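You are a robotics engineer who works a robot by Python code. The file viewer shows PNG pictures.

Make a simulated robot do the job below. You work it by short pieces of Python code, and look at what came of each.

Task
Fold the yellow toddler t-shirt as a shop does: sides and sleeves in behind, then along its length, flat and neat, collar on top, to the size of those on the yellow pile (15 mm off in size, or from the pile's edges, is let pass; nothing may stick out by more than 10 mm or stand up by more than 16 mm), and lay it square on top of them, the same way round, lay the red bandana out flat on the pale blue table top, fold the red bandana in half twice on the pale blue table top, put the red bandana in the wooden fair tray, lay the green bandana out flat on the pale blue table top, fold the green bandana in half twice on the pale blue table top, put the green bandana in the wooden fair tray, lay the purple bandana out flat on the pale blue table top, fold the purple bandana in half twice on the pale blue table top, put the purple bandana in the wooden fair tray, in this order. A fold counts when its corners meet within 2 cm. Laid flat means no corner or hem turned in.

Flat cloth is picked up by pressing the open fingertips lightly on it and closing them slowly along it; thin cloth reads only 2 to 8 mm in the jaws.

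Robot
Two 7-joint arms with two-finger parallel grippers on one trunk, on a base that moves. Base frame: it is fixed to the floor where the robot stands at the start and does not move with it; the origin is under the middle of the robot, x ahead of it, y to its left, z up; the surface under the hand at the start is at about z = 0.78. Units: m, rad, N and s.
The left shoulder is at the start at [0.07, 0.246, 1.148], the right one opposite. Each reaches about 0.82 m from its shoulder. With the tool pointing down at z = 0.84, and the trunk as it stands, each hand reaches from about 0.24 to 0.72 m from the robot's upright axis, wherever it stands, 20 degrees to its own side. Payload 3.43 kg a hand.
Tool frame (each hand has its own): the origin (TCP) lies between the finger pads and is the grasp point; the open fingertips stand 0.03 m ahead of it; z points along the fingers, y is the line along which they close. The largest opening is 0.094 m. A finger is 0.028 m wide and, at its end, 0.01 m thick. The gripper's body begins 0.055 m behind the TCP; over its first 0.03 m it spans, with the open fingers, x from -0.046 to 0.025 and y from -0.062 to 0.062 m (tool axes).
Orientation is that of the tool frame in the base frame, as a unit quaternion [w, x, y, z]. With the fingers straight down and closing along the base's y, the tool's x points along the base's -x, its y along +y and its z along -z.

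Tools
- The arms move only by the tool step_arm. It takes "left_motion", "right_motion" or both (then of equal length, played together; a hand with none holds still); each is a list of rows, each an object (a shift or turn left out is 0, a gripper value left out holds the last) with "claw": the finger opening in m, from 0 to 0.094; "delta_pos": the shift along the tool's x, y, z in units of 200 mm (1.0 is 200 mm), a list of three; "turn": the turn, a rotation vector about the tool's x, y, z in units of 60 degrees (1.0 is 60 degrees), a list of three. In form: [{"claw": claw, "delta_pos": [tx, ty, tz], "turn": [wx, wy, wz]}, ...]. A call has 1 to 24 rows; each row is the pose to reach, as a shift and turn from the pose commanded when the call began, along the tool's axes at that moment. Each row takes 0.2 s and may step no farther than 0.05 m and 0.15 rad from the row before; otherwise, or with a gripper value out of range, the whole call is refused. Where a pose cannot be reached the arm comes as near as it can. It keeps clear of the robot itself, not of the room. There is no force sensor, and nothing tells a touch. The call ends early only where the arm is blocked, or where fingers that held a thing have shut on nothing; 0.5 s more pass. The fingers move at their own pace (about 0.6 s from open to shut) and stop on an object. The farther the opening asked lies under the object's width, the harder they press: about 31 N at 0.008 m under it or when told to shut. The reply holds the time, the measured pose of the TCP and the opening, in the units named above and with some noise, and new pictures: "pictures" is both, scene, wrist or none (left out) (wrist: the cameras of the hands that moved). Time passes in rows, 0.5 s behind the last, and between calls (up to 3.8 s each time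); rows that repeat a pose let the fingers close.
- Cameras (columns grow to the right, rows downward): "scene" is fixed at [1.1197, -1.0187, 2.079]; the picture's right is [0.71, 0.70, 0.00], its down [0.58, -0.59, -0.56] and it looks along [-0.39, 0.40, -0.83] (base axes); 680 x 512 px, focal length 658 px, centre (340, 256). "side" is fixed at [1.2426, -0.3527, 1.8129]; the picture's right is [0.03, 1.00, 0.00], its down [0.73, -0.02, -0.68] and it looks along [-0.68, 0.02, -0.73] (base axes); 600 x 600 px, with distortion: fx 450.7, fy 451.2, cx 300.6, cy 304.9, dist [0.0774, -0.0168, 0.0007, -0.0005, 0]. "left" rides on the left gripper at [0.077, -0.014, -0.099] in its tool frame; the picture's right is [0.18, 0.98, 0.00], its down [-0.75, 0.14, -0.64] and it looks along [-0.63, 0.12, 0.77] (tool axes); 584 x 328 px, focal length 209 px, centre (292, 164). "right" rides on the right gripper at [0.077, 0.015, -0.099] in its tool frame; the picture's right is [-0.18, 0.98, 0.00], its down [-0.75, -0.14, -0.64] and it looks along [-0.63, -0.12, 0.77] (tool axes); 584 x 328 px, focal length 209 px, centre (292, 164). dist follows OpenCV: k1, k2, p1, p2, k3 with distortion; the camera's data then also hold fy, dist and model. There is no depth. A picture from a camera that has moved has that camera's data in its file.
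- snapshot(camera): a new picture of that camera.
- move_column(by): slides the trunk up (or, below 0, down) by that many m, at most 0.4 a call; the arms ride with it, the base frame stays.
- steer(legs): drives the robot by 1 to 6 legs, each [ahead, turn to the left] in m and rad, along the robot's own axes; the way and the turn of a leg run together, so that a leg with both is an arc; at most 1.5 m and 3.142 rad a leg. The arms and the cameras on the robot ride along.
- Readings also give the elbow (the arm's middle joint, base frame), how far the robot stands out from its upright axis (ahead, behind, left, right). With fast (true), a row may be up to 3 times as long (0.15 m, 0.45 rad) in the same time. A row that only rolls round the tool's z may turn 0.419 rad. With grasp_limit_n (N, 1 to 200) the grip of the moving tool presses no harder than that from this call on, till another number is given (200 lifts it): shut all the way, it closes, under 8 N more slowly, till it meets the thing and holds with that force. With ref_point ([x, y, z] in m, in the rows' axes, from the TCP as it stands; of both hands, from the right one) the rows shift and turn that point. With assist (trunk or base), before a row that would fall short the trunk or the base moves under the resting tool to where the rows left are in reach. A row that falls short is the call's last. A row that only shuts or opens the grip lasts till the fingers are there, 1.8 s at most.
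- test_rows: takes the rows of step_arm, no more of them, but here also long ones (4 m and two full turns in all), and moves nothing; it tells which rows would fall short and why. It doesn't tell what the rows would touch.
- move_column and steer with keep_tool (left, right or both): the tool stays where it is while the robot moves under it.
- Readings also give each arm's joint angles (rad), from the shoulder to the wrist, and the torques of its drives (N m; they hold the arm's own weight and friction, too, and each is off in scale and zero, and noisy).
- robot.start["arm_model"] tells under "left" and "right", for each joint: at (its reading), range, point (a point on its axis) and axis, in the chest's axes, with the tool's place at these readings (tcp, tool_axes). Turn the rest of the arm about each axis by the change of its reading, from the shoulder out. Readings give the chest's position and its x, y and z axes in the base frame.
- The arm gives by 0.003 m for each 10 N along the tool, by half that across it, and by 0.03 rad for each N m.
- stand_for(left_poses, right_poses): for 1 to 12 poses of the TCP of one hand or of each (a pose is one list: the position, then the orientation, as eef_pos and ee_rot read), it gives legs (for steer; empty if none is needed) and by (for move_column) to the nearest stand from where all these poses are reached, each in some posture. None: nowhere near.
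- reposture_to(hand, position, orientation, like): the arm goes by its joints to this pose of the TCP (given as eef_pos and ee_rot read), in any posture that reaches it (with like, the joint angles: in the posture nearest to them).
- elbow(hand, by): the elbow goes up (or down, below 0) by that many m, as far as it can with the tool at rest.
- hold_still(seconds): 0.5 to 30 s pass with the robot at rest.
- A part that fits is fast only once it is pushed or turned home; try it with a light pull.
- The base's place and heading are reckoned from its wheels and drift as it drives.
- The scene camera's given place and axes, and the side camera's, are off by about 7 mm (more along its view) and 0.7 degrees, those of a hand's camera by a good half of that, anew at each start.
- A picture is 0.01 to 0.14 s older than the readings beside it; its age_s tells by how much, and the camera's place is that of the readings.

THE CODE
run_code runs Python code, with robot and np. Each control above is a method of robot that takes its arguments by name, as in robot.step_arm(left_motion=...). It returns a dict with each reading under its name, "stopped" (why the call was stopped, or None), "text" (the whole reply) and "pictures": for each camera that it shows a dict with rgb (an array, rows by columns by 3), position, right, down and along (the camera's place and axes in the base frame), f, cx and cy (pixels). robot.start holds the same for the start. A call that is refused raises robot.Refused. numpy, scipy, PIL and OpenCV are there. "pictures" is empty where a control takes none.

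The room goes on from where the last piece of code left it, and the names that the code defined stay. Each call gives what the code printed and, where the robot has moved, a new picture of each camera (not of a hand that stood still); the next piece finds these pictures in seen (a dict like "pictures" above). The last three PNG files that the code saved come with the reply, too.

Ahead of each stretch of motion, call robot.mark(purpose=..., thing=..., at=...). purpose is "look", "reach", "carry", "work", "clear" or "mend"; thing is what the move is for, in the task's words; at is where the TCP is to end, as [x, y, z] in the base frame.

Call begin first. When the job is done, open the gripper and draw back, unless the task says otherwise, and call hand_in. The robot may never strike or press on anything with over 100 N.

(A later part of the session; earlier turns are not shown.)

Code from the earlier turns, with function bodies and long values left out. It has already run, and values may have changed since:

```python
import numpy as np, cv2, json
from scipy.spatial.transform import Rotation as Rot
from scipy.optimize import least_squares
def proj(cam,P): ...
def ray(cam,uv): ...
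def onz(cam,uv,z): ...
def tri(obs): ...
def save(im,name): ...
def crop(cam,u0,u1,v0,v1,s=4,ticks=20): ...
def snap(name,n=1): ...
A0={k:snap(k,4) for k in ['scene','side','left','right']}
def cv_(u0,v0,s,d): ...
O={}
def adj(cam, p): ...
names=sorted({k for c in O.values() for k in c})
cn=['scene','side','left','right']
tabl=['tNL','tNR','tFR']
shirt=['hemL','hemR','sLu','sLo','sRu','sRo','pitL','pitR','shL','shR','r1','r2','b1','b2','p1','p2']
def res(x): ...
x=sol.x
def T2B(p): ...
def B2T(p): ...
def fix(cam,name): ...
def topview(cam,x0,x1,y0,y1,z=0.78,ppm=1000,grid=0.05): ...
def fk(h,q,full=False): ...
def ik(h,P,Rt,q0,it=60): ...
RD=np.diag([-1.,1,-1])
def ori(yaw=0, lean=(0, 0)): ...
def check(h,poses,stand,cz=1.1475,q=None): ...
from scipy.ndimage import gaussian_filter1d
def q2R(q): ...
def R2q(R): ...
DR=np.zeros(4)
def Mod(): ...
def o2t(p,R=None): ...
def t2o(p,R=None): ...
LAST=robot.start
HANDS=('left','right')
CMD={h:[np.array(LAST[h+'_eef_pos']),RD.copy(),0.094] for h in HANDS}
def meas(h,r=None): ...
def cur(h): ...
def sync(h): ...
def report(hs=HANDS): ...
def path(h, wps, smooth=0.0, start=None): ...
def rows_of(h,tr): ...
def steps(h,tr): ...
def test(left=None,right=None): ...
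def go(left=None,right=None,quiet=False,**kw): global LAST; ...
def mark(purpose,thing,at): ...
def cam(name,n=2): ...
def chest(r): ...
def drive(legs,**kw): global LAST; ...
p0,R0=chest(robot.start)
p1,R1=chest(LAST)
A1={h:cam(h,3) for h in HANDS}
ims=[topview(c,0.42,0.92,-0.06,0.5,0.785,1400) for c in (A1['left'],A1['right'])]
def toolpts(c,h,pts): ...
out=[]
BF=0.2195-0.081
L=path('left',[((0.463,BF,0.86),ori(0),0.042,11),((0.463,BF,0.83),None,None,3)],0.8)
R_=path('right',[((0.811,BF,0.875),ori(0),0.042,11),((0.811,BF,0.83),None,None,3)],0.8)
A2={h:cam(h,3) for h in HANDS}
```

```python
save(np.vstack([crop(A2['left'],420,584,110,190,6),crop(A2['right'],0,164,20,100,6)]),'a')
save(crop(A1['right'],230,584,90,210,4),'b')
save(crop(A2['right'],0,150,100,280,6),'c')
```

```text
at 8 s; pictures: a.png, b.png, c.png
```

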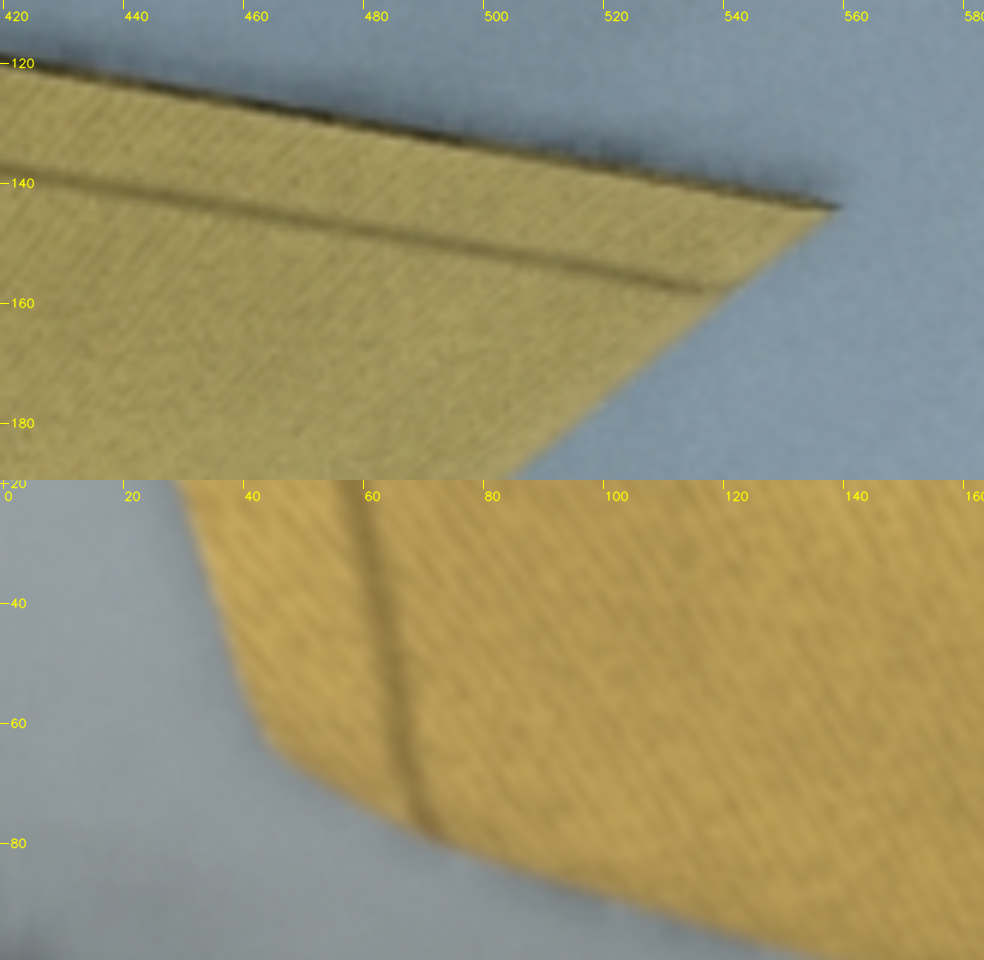

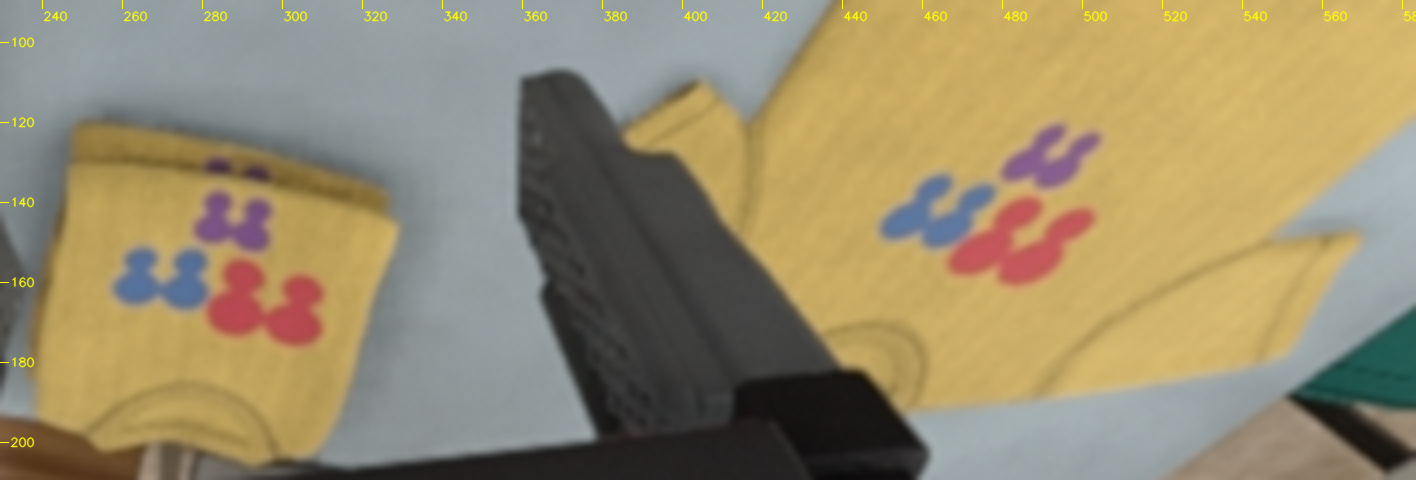

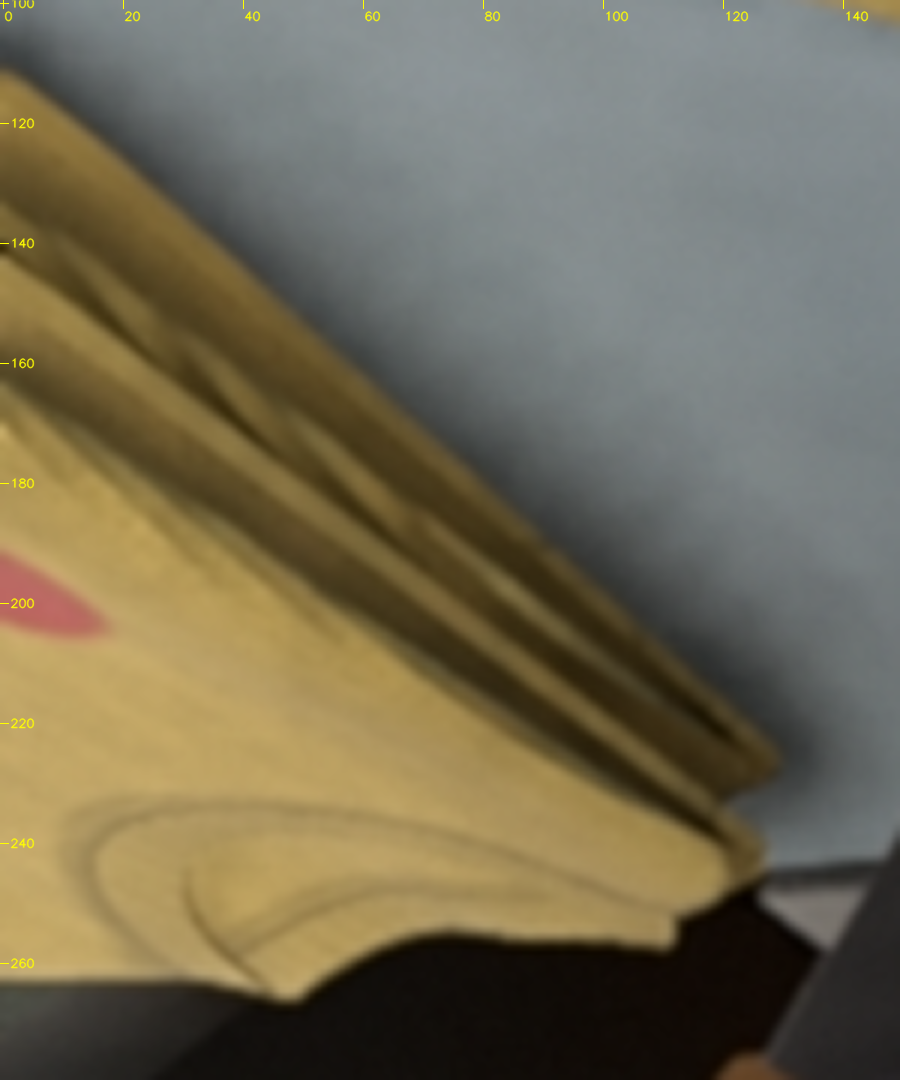

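```python
VIEWS=[(c,A0[c],O[c],0) for c in cn]
VIEWS.append(('left',A1['left']['raw'],cv_(160,80,4,dict(hemL=(920,103),sLu=(708,381),sLo=(690,474),r1=(486,342),r2=(445,321),b1=(414,292),b2=(380,274),p1=(485,267),p2=(459,252),sRo=(40,155))),1))
VIEWS.append(('right',A1['right']['raw'],cv_(230,90,4,dict(sRu=(703,78),pitR=(752,124),sLu=(1363,232),sLo=(1290,355),r1=(1030,264),r2=(981,254),b1=(946,232),b2=(905,223),p1=(1057,173),p2=(1026,165),Pr1=(294,327),Pr2=(236,315),Pb1=(184,292),Pb2=(137,288),Pp1=(252,236),Pp2=(214,229),shL=(1036,397))),1))
VIEWS.append(('left',A2['left']['raw'],dict(hemR=np.array([193.3,79.5]),hemL=np.array([559.8,144.0])),1))
VIEWS.append(('right',A2['right']['raw'],dict(shR=np.array([235.3,124.0]),sRo=np.array([44.0,64.0])),1))
def shiftcam(c,d):
    M=Rot.from_euler('z',d[2]).as_matrix();c=dict(c);c['position']=M@c['position']+[d[0],d[1],d[3]]
    for k in('right','down','along'):c[k]=M@c[k]
    return c
def res2(x,show=False):
    r=[];P=dict(zip(names,x[30:].reshape(-1,3)))
    for c,A,ob,e in VIEWS:
        i=cn.index(c);cm=adj(A,x[6*i:6*i+6])
        if e:cm=shiftcam(cm,x[26:30])
        rr=[(proj(cm,P[n])-uv) for n,uv in ob.items()]
        if show and e:print(c,np.round(rr,1).tolist())
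        r+=list(np.ravel(rr)/0.6)
    for i in range(4):
        s=1 if i<2 else .55;p=x[6*i:6*i+6]
        r+=list(p[:3]/(np.array([.004,.004,.007])*s))+list(p[3:]/(0.008*s))
    for n in tabl:r.append((P[n][2]-x[24])/0.0005)
    for n in shirt:r.append((P[n][2]-x[25])/0.001)
    r.append((x[25]-x[24]-0.003)/0.002); r.append((x[24]-0.78)/0.006)
    r+=list(x[26:30]/[.003,.003,.004,.0005])
    return np.array(r)
sol=least_squares(res2,np.concatenate([x[:26],np.zeros(4),x[26:]]),loss='soft_l1');x2=sol.x;res2(x2,True)
print(sol.cost,x2[24:30]);print(np.round(x2[:24].reshape(4,6),4))
print('sd',np.sqrt(np.diag(np.linalg.inv(sol.jac.T@sol.jac)))[24:30])
PT2=dict(zip(names,x2[30:].reshape(-1,3)))
for n in ['hemL','hemR','shL','shR','sRo','Pr1','Pb2','Pp1','lid1','tNL','tNR','g1','rc']:print(n,np.round(B2T(PT2[n]),4))
```

```text
left [[0.3, -0.0], [0.5, -0.0], [-0.1, -0.6], [-0.0, -0.2], [-0.0, -0.2], [-0.2, 0.1], [-0.1, 0.1], [-0.0, 0.0], [-0.1, 0.1], [-0.3, 0.5]]
right [[0.0, -0.2], [0.1, 0.0], [-0.2, -0.1], [-1.1, 0.5], [0.3, -0.0], [0.1, -0.3], [0.4, -0.4], [0.5, -0.6], [0.3, -0.2], [0.1, -0.3], [0.0, -0.3], [-0.2, 0.2], [0.1, 0.1], [-0.1, -0.1], [-0.3, 0.4], [-0.2, 0.1], [-0.3, 0.9]]
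left [[0.1, -0.0], [0.1, 0.2]]
right [[-0.1, 0.0], [0.1, 0.2]]
36.36541751503436 [ 7.77754718e-01  7.82276426e-01 -1.00780205e-03  3.84361338e-04
 -2.84192877e-03  1.52804299e-04]
[[-0.0016  0.0015 -0.0061  0.0044 -0.008  -0.0067]
 [ 0.0058 -0.003   0.0068 -0.0019  0.0057  0.0005]
 [ 0.0011  0.0005  0.0019  0.0088  0.0056 -0.0015]
 [ 0.0017 -0.0002 -0.0011  0.0109  0.0022 -0.011 ]]
sd [0.00268915 0.00224434 0.00068842 0.00145553 0.00195428 0.00046312]
hemL [0.4426 0.3705 0.782 ]
hemR [0.4436 0.0711 0.7824]
shL [0.8016 0.3506 0.7815]
shR [0.8028 0.0957 0.7823]
sRo [ 0.7387 -0.0152  0.7813]
Pr1 [ 0.8156 -0.1148  0.8154]
Pb2 [ 0.8095 -0.1972  0.8146]
Pp1 [ 0.7676 -0.1487  0.8141]
lid1 [ 0.9441 -0.125   1.0398]
tNL [0.403  0.499  0.7777]
tNR [ 0.4086 -0.5948  0.7777]
g1 [ 0.4884 -0.2158  0.7789]
rc [ 0.5558 -0.2161  0.7812]
at 8 s; pictures: none, as the robot has not moved
```

```python
CORR={c:x2[6*i:6*i+6] for i,c in enumerate(cn)}
dd=B2T([x2[26],x2[27],0]);DR[:]=[dd[0],dd[1],x2[28],0]
C0={k:fix(A0[k],k) for k in cn}
print(cur('left')[0],cur('right')[0])
tq0={h:np.array(LAST[h+'_joint torques']) for h in HANDS}
def force(h,t0):
    q=np.array(LAST[h+'_joint angles']);p,R,pts,axs=fk(h,q,True)
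    J=np.cross(axs,p-pts)[:4];return np.round(np.linalg.lstsq(J,(t0-np.array(LAST[h+'_joint torques']))[:4],rcond=None)[0],1)
BC=0.2215;BF=BC-0.081
L=path('left',[((0.459,BF,0.816),ori(0),None,3),((0.459,BF,0.8095),None,None,3)])
R_=path('right',[((0.801,BF,0.816),ori(0),None,3),((0.801,BF,0.8095),None,None,3)])
go(L,R_)
print([force(h,tq0[h]) for h in HANDS],LAST['left_joint torques'],LAST['right_joint torques'])
A3={h:cam(h,3) for h in HANDS}
save(np.vstack([crop(A3[h],180,400,60,180,6) for h in HANDS]),'a')
```

```text
[0.46231962 0.13914186 0.83      ] [0.81031821 0.13815287 0.83      ]
left at [0.4593 0.1404 0.8125] off mm [ 0.3 -0.1  3. ] rot [ 0.002  0.    -0.002] grip 0.042 q [ 2.05 -0.22  0.85  1.96 -1.1  -0.78  1.66]
right at [0.7996 0.1409 0.8106] off mm [-1.4  0.4  1.1] rot [-0.002  0.002 -0.   ] grip 0.042 q [ 1.49  0.48  1.24  1.14 -1.07 -1.43  1.48]
[array([ 1.9, -1.2,  1.3]), array([4. , 0.1, 0.3])] [10.16, 4.44, 2.86, -2.23, -0.59, 0.11, -0.09] [18.09, 0.33, 7.08, -0.33, 0.1, 0.12, 0.02]
at 9 s; pictures: scene, right, left, side, a.png
```

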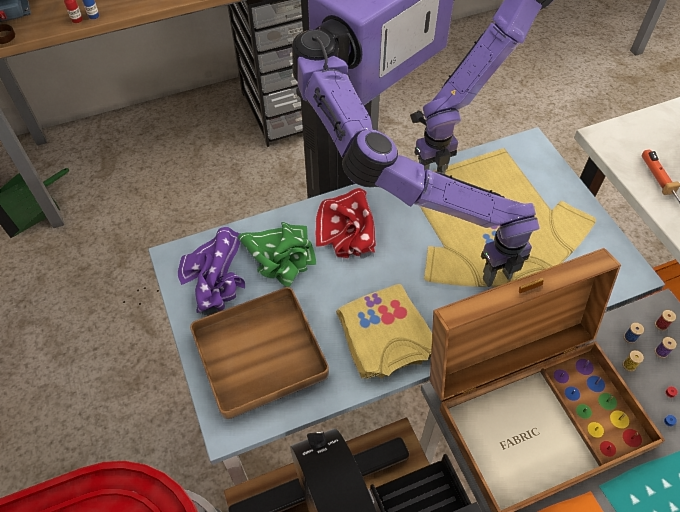

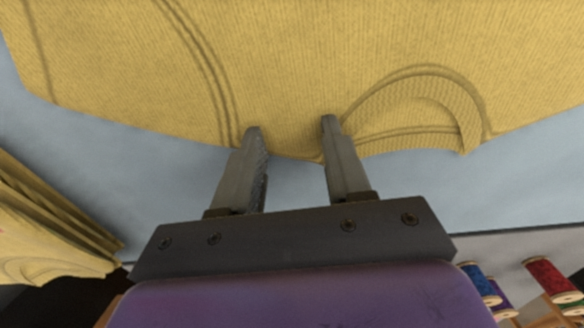

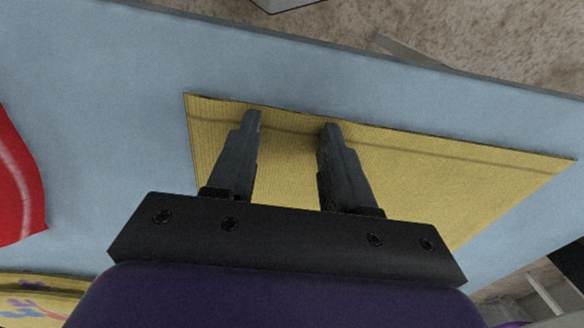

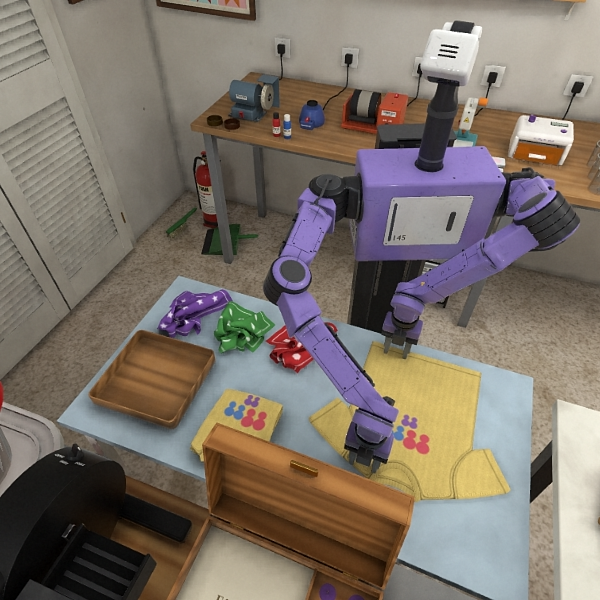

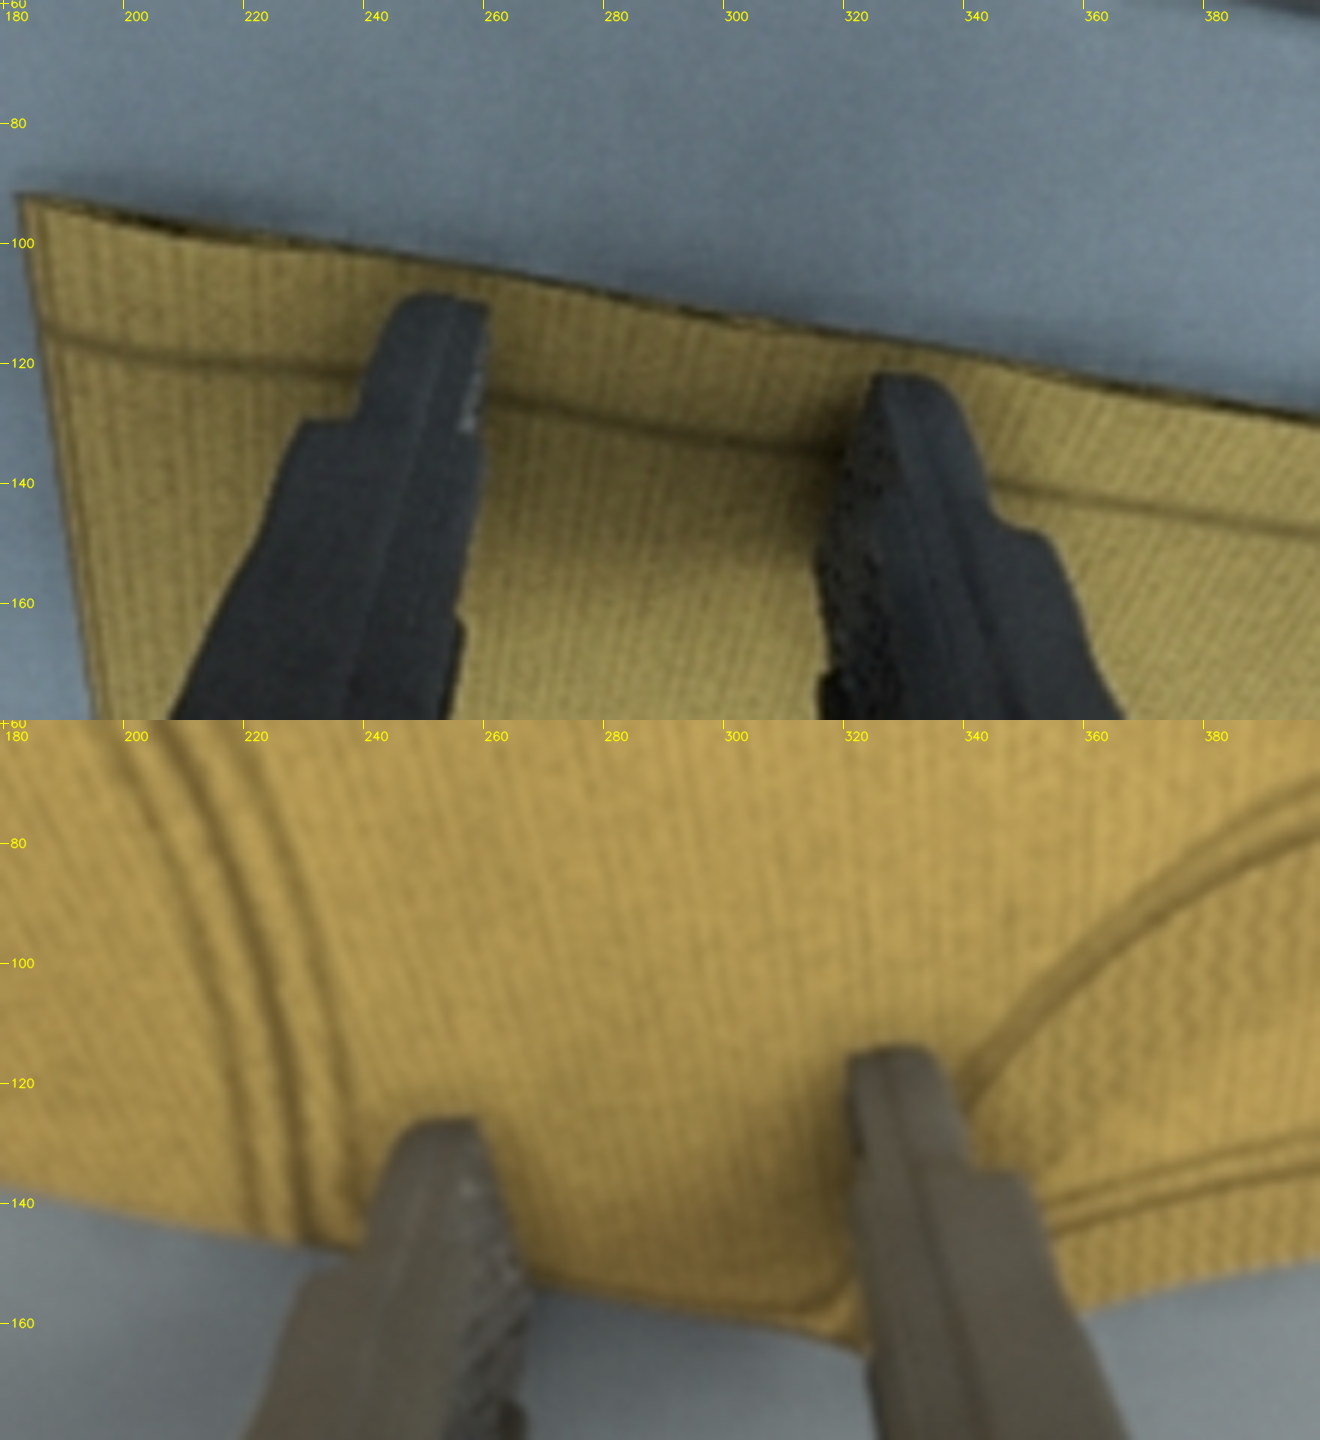

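```python
mark('work','yellow toddler t-shirt',(0.459,BF,0.81))
L=path('left',[(None,None,0.038,1),(None,None,0.0,7),(None,None,None,1)])
R_=path('right',[((0.801,BF,0.8082),None,0.038,1),(None,None,0.0,7),(None,None,None,1)])
go(L,R_)
A3={h:cam(h,3) for h in HANDS}
save(np.vstack([crop(A3[h],180,400,60,180,6) for h in HANDS]),'a')
```

```text
left at [0.4592 0.1401 0.8126] off mm [ 0.2 -0.4  3.1] rot [-0.005 -0.003  0.002] grip 0.0038 q [ 2.05 -0.22  0.85  1.96 -1.1  -0.78  1.67]
right at [0.7993 0.1413 0.8104] off mm [-1.7  0.8  2.2] rot [ 0.001  0.004 -0.   ] grip 0.0055 q [ 1.49  0.48  1.24  1.14 -1.07 -1.43  1.47]
at 17 s; pictures: scene, right, left, side, a.png
```

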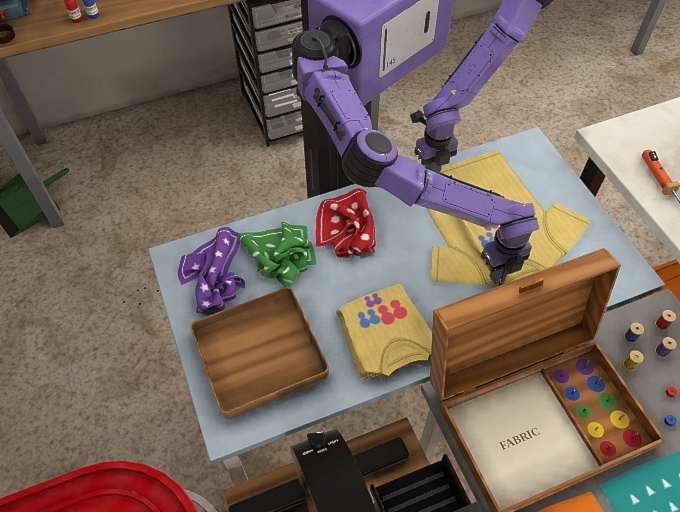

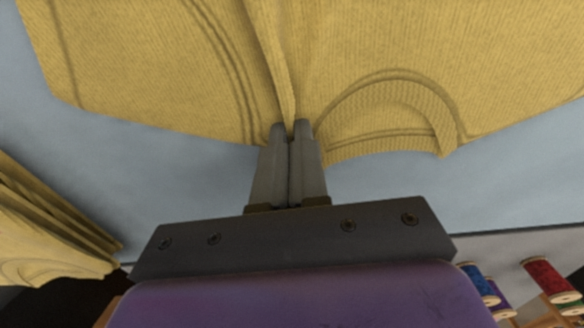

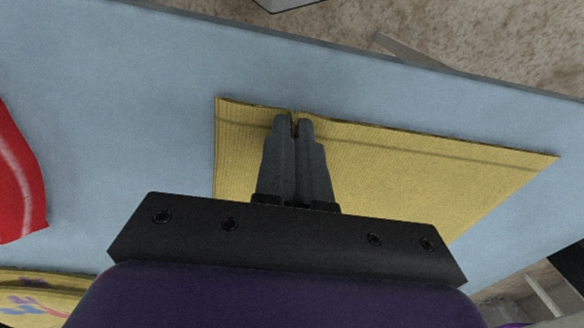

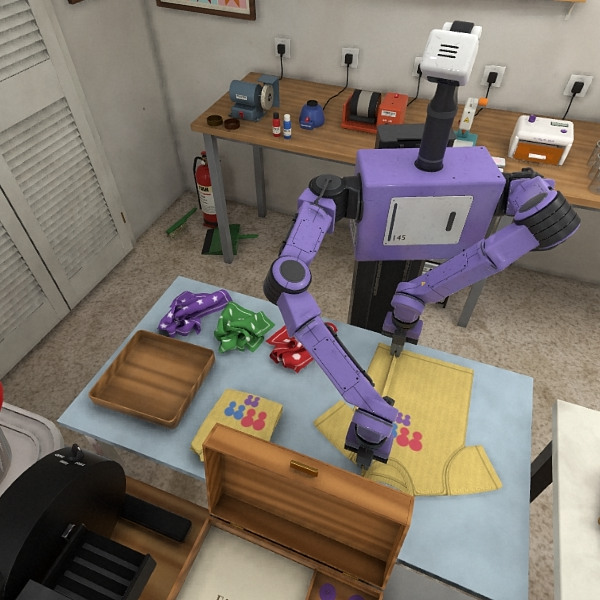

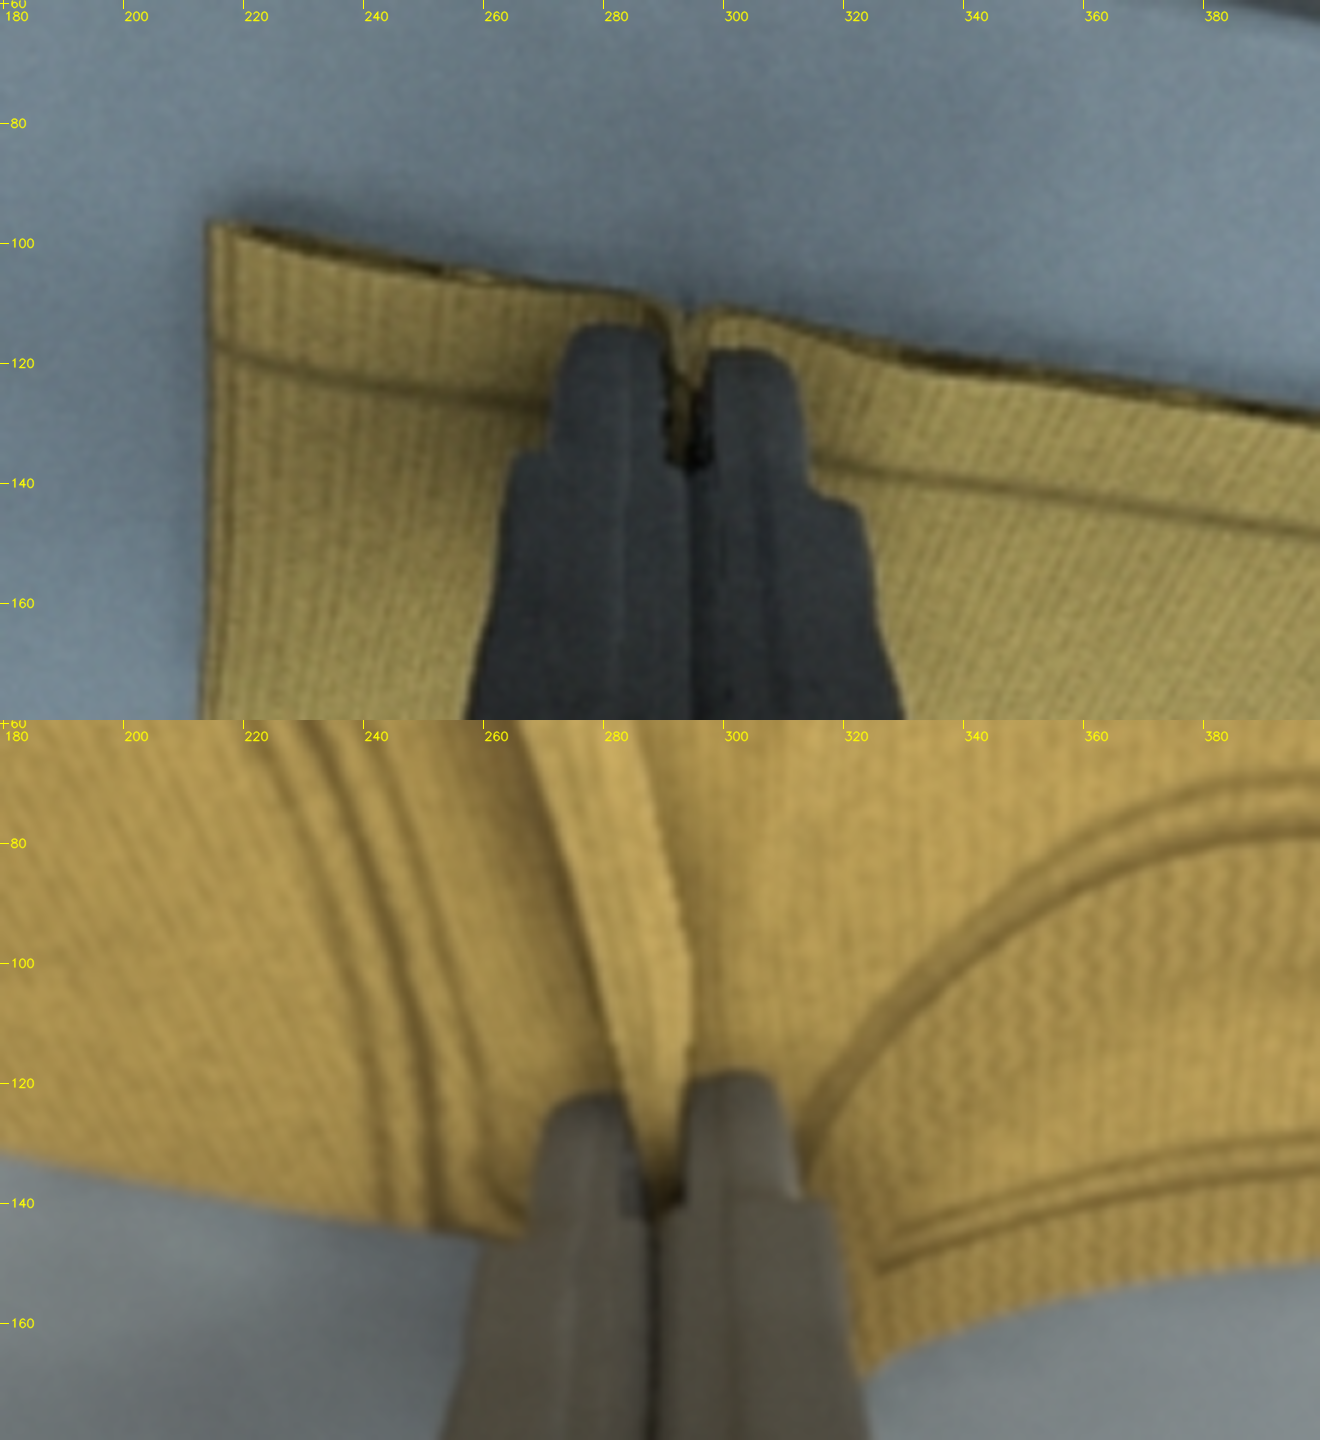

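```python
def pair(wps,smooth=1.0,start=None):
    # wps: (centre xyz, line angle deg, span, tilt deg about the line, claw, rows)
    s=np.array(start if start is not None else PS,float);Q=[s]
    for w in wps:
        e=np.array([*w[0],w[1],w[2],w[3],w[4]],float)
        for t in np.arange(1,w[5]+1)/w[5]:Q.append(s+(e-s)*t)
        s=e
    Q=np.array(Q)
    if smooth:
        k=min(int(3*smooth)+1,len(Q)-1);E=np.vstack([2*Q[0]-Q[k:0:-1],Q,2*Q[-1]-Q[-2:-k-2:-1]])
        Q[:,:6]=gaussian_filter1d(E,smooth,axis=0,truncate=3.0)[k:-k,:6]
    return Q[1:]
def uv_(ang): a=np.radians(ang);return np.array([np.cos(a),np.sin(a),0]),np.array([-np.sin(a),np.cos(a),0])
def sidehold(Q):
    L=[];R=[]
    for q in Q:
        u,v=uv_(q[3]);Rm=Rot.from_rotvec(u*np.radians(q[5])).as_matrix()@ori(q[3])
        c=q[:3]-0.03*Rm[:,2]   # centre is given for the fingertips
        L.append((c-u*q[4]/2,Rm,q[6]));R.append((c+u*q[4]/2,Rm,q[6]))
    return L,R
PS=[0.630,BF,0.7795,0,0.342,0,0.0]
U,V=uv_(-60);MF=np.array([0.5855,0.192,0])
def sv(v,z): return MF+V*v+[0,0,z]
Q=pair([((0.63,BF+0.005,0.795),0,0.343,0,0,2),((0.615,0.19,1.05),-12,0.343,0,0,10),(sv(-0.025,1.10),-60,0.343,0,0,10),(sv(-0.025,1.10),-60,0.343,0,0,1)])
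L,R_=sidehold(Q);test(L,R_)
Q2=pair([(sv(0.17,0.935),-60,0.343,0,0,8),(sv(0.01,0.79),-60,0.343,35,0,8)],start=Q[-1]);L2,R2=sidehold(Q2)
test([L[11],L[17],L[-1]]+L2,[R_[11],R_[17],R_[-1]]+R2)
```

```text
{'left': (23, [0.027, 0.084]), 'right': (23, [0.026, 0.084])}
every row is in reach
{'left': (19, [0.277, 0.48]), 'right': (19, [0.265, 0.48])}
every row is in reach
at 17 s; pictures: scene, side
```

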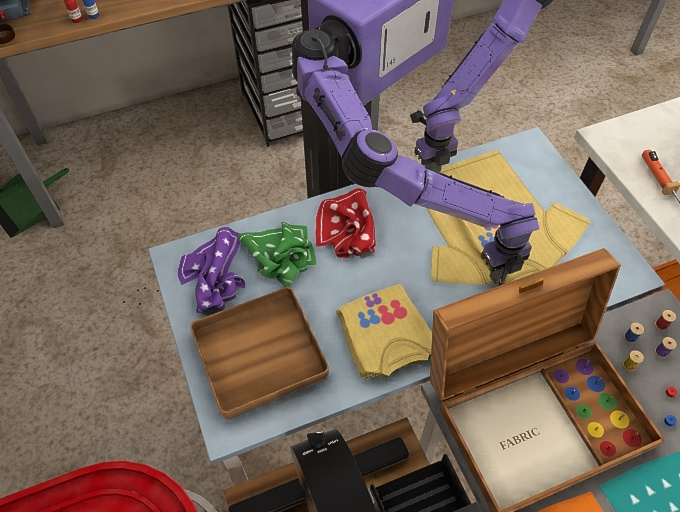

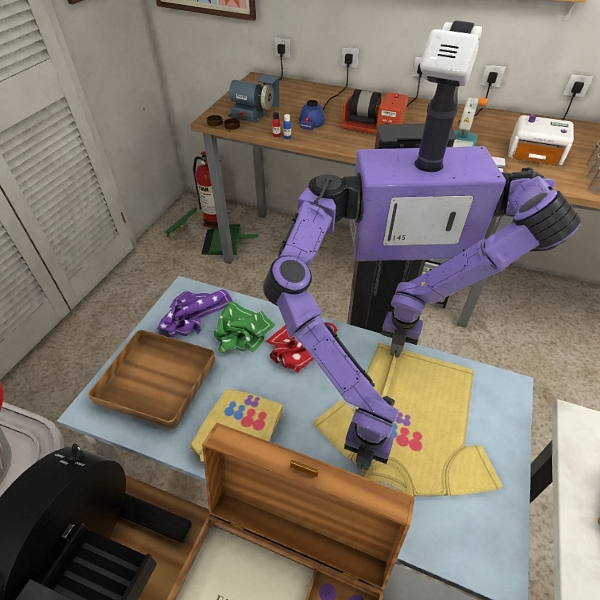

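```python
mark('work','yellow toddler t-shirt',L[-1][0])
go(L,R_);PS=Q[-1]
def look(boxes={'scene':(330,640,60,330),'side':(270,560,250,520)},s=3,hands=True):
    global K
    K={k:cam(k,2) for k in (cn if hands else cn[:2])}
    ims=[crop(K[k],*b,s) for k,b in boxes.items()];H=max(i.shape[0] for i in ims)
    save(np.hstack([np.pad(i,((0,H-i.shape[0]),(0,0),(0,0))) for i in ims]),'a')
look()
```

```text
left at [0.4773 0.3276 1.1305] off mm [-0.8 -0.4  0.5] rot [0.    0.    0.003] grip 0.0035 q [ 2.33  0.74  1.31  2.04 -0.34 -1.92  0.4 ]
right at [0.6494 0.0309 1.1303] off mm [-0.2 -0.1  0.3] rot [0.005 0.003 0.004] grip 0.0032 q [ 2.57  0.94  0.95  1.99 -0.36 -1.93  2.94]
at 23 s; pictures: scene, right, left, side, a.png
```

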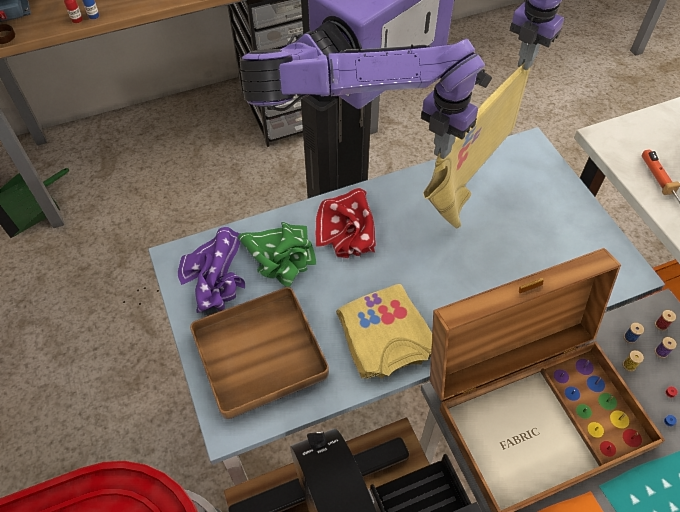

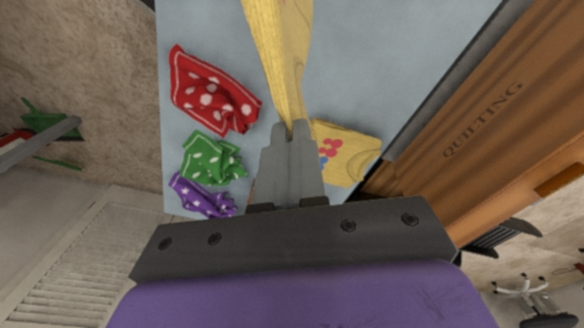

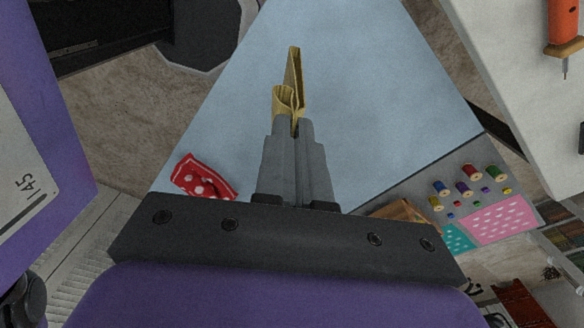

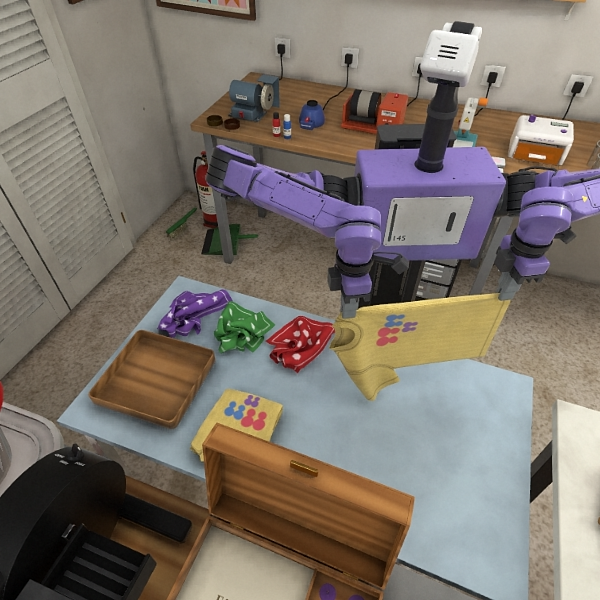

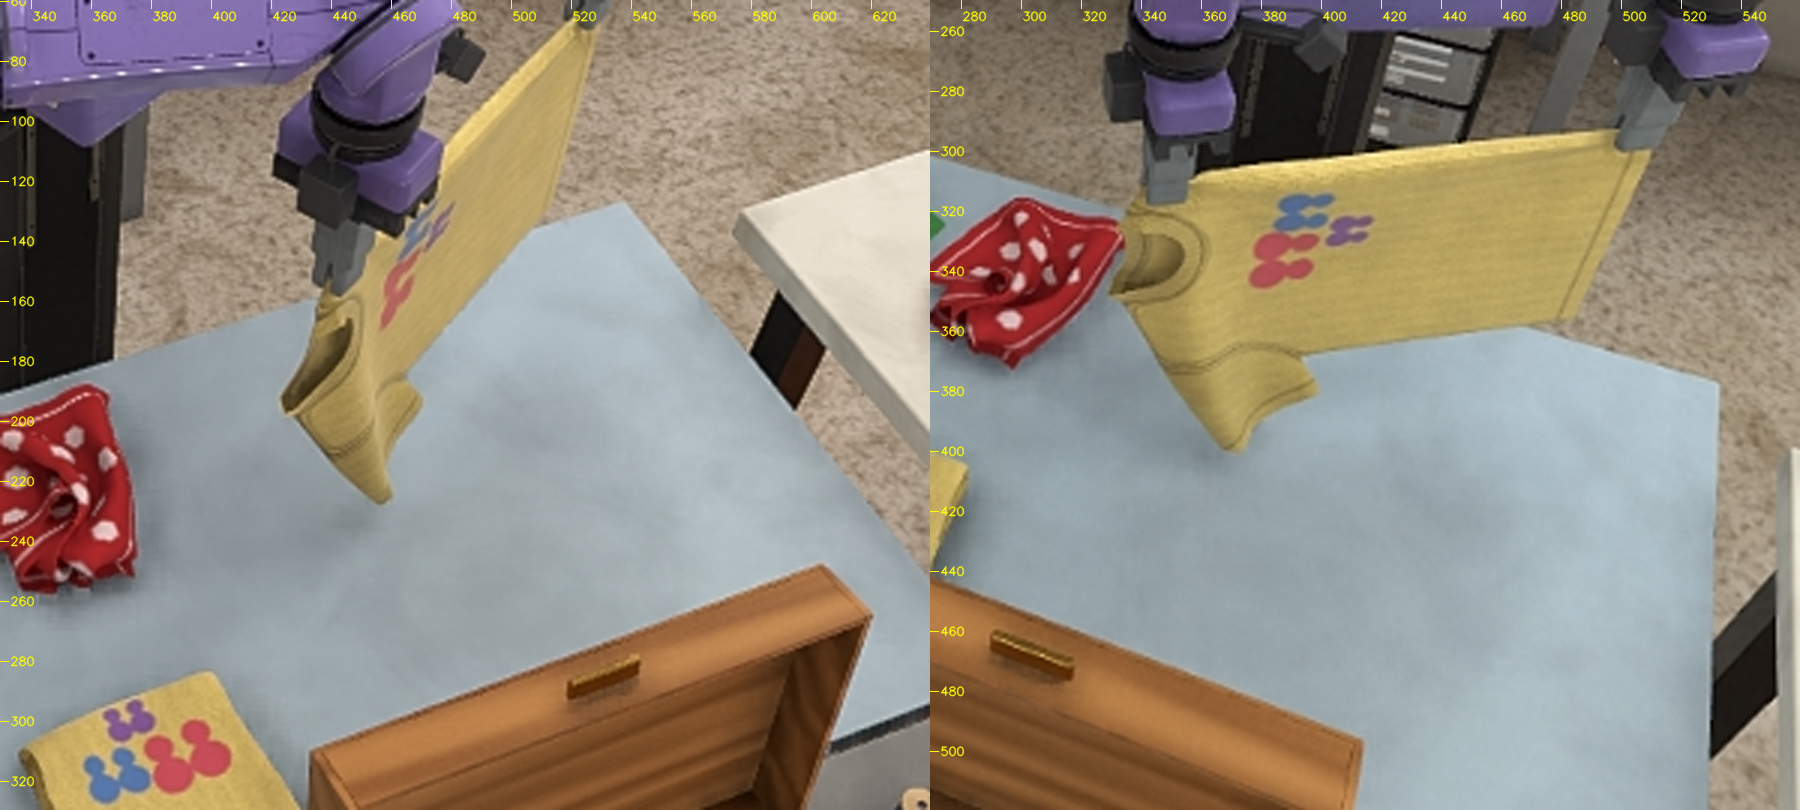

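```python
def t3(sc,sd,extra=[]):
    P,e=tri([(K['scene'],np.array(sc,float)),(K['side'],np.array(sd,float))]+extra)
    return P
def suv(P): return np.round([(P-MF)@U,(P-MF)@V,P[2]],4)
print('tip',suv(t3((457.7,227.3),(371.7,400.7))))
print('under',suv(t3((471,193),(399,381.5))))
print('hem',suv(t3((509,136.7),(485.3,355.7))))
print('collar',suv(t3((423.3,197),(330,347.5))))
save(np.hstack([crop(K['left'],240,340,30,150,7),crop(K['right'],220,340,0,120,7)]),'a')
```

```text
tip [0.0917 0.0148 0.799 ]
under [0.0244 0.0011 0.8533]
hem [-0.2081 -0.0301  0.8555]
collar [ 0.1985 -0.0355  0.9774]
at 23 s; pictures: a.png
```

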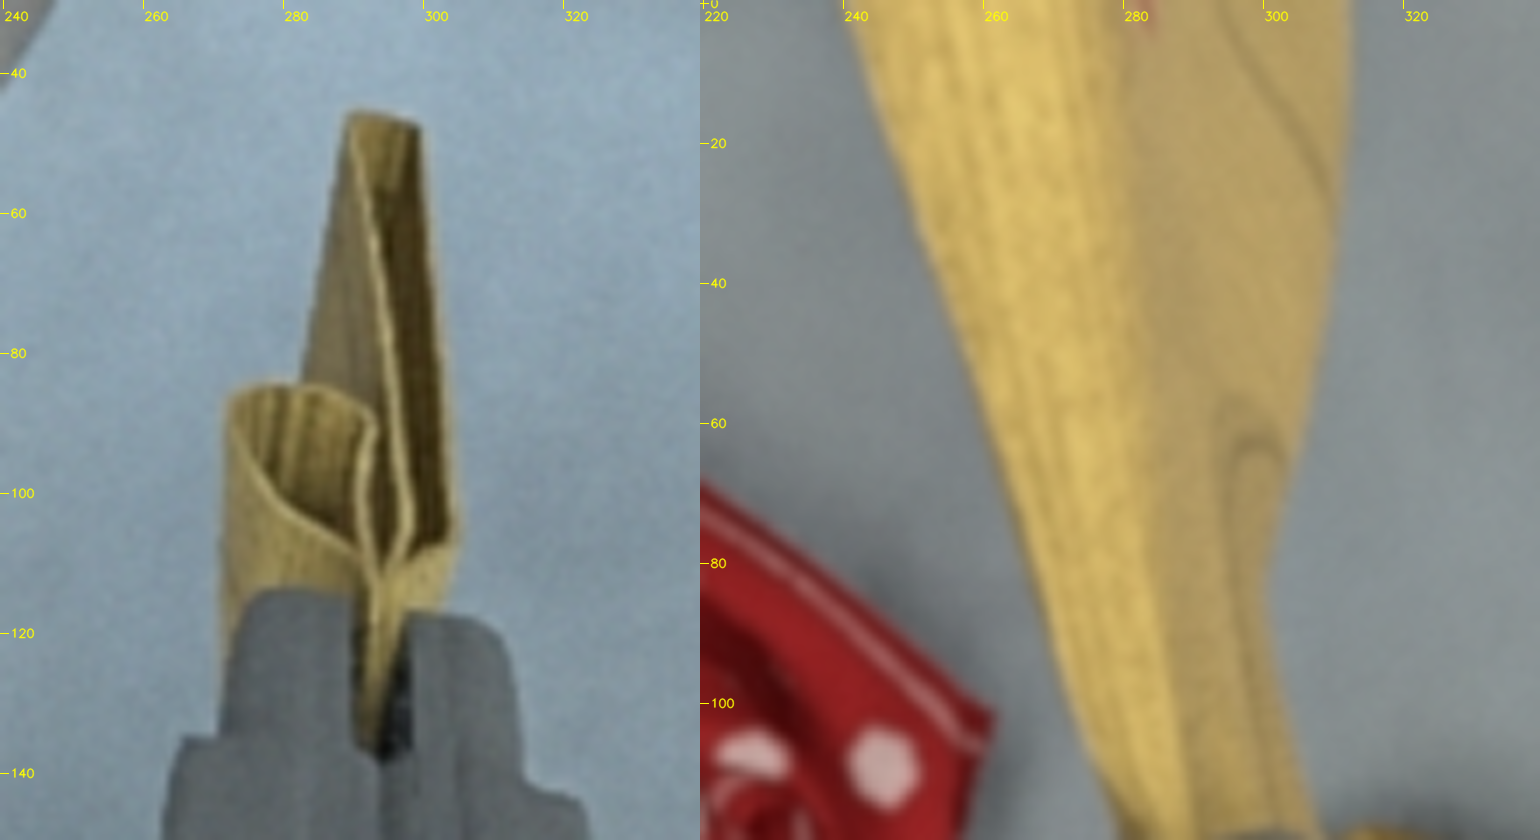

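```python
Q=pair([(sv(0.045,1.068),-60,0.343,0,0,5),(sv(0.19,0.932),-60,0.343,0,0,13),(sv(0.19,0.932),-60,0.343,0,0,1)],0.8)
L,R_=sidehold(Q)
mark('work','yellow toddler t-shirt',L[-1][0])
go(L,R_);PS=Q[-1]
look({'scene':(400,660,100,320),'side':(300,560,300,520)})
save(np.hstack([crop(K['left'],180,400,10,170,4),crop(K['right'],150,370,0,160,4)]),'b')
```

```text
left at [0.6638 0.4361 0.9619] off mm [-0.5  0.6 -0.1] rot [-0.001  0.003  0.004] grip 0.0035 q [ 1.78  0.47  1.25  1.3  -0.81 -1.7  -0.15]
right at [0.8347 0.139  0.9616] off mm [-1.1  0.5 -0.4] rot [0.003 0.001 0.004] grip 0.0032 q [ 1.93  0.39  0.9   1.08 -0.55 -1.54  2.4 ]
at 27 s; pictures: scene, right, left, side, a.png, b.png
```

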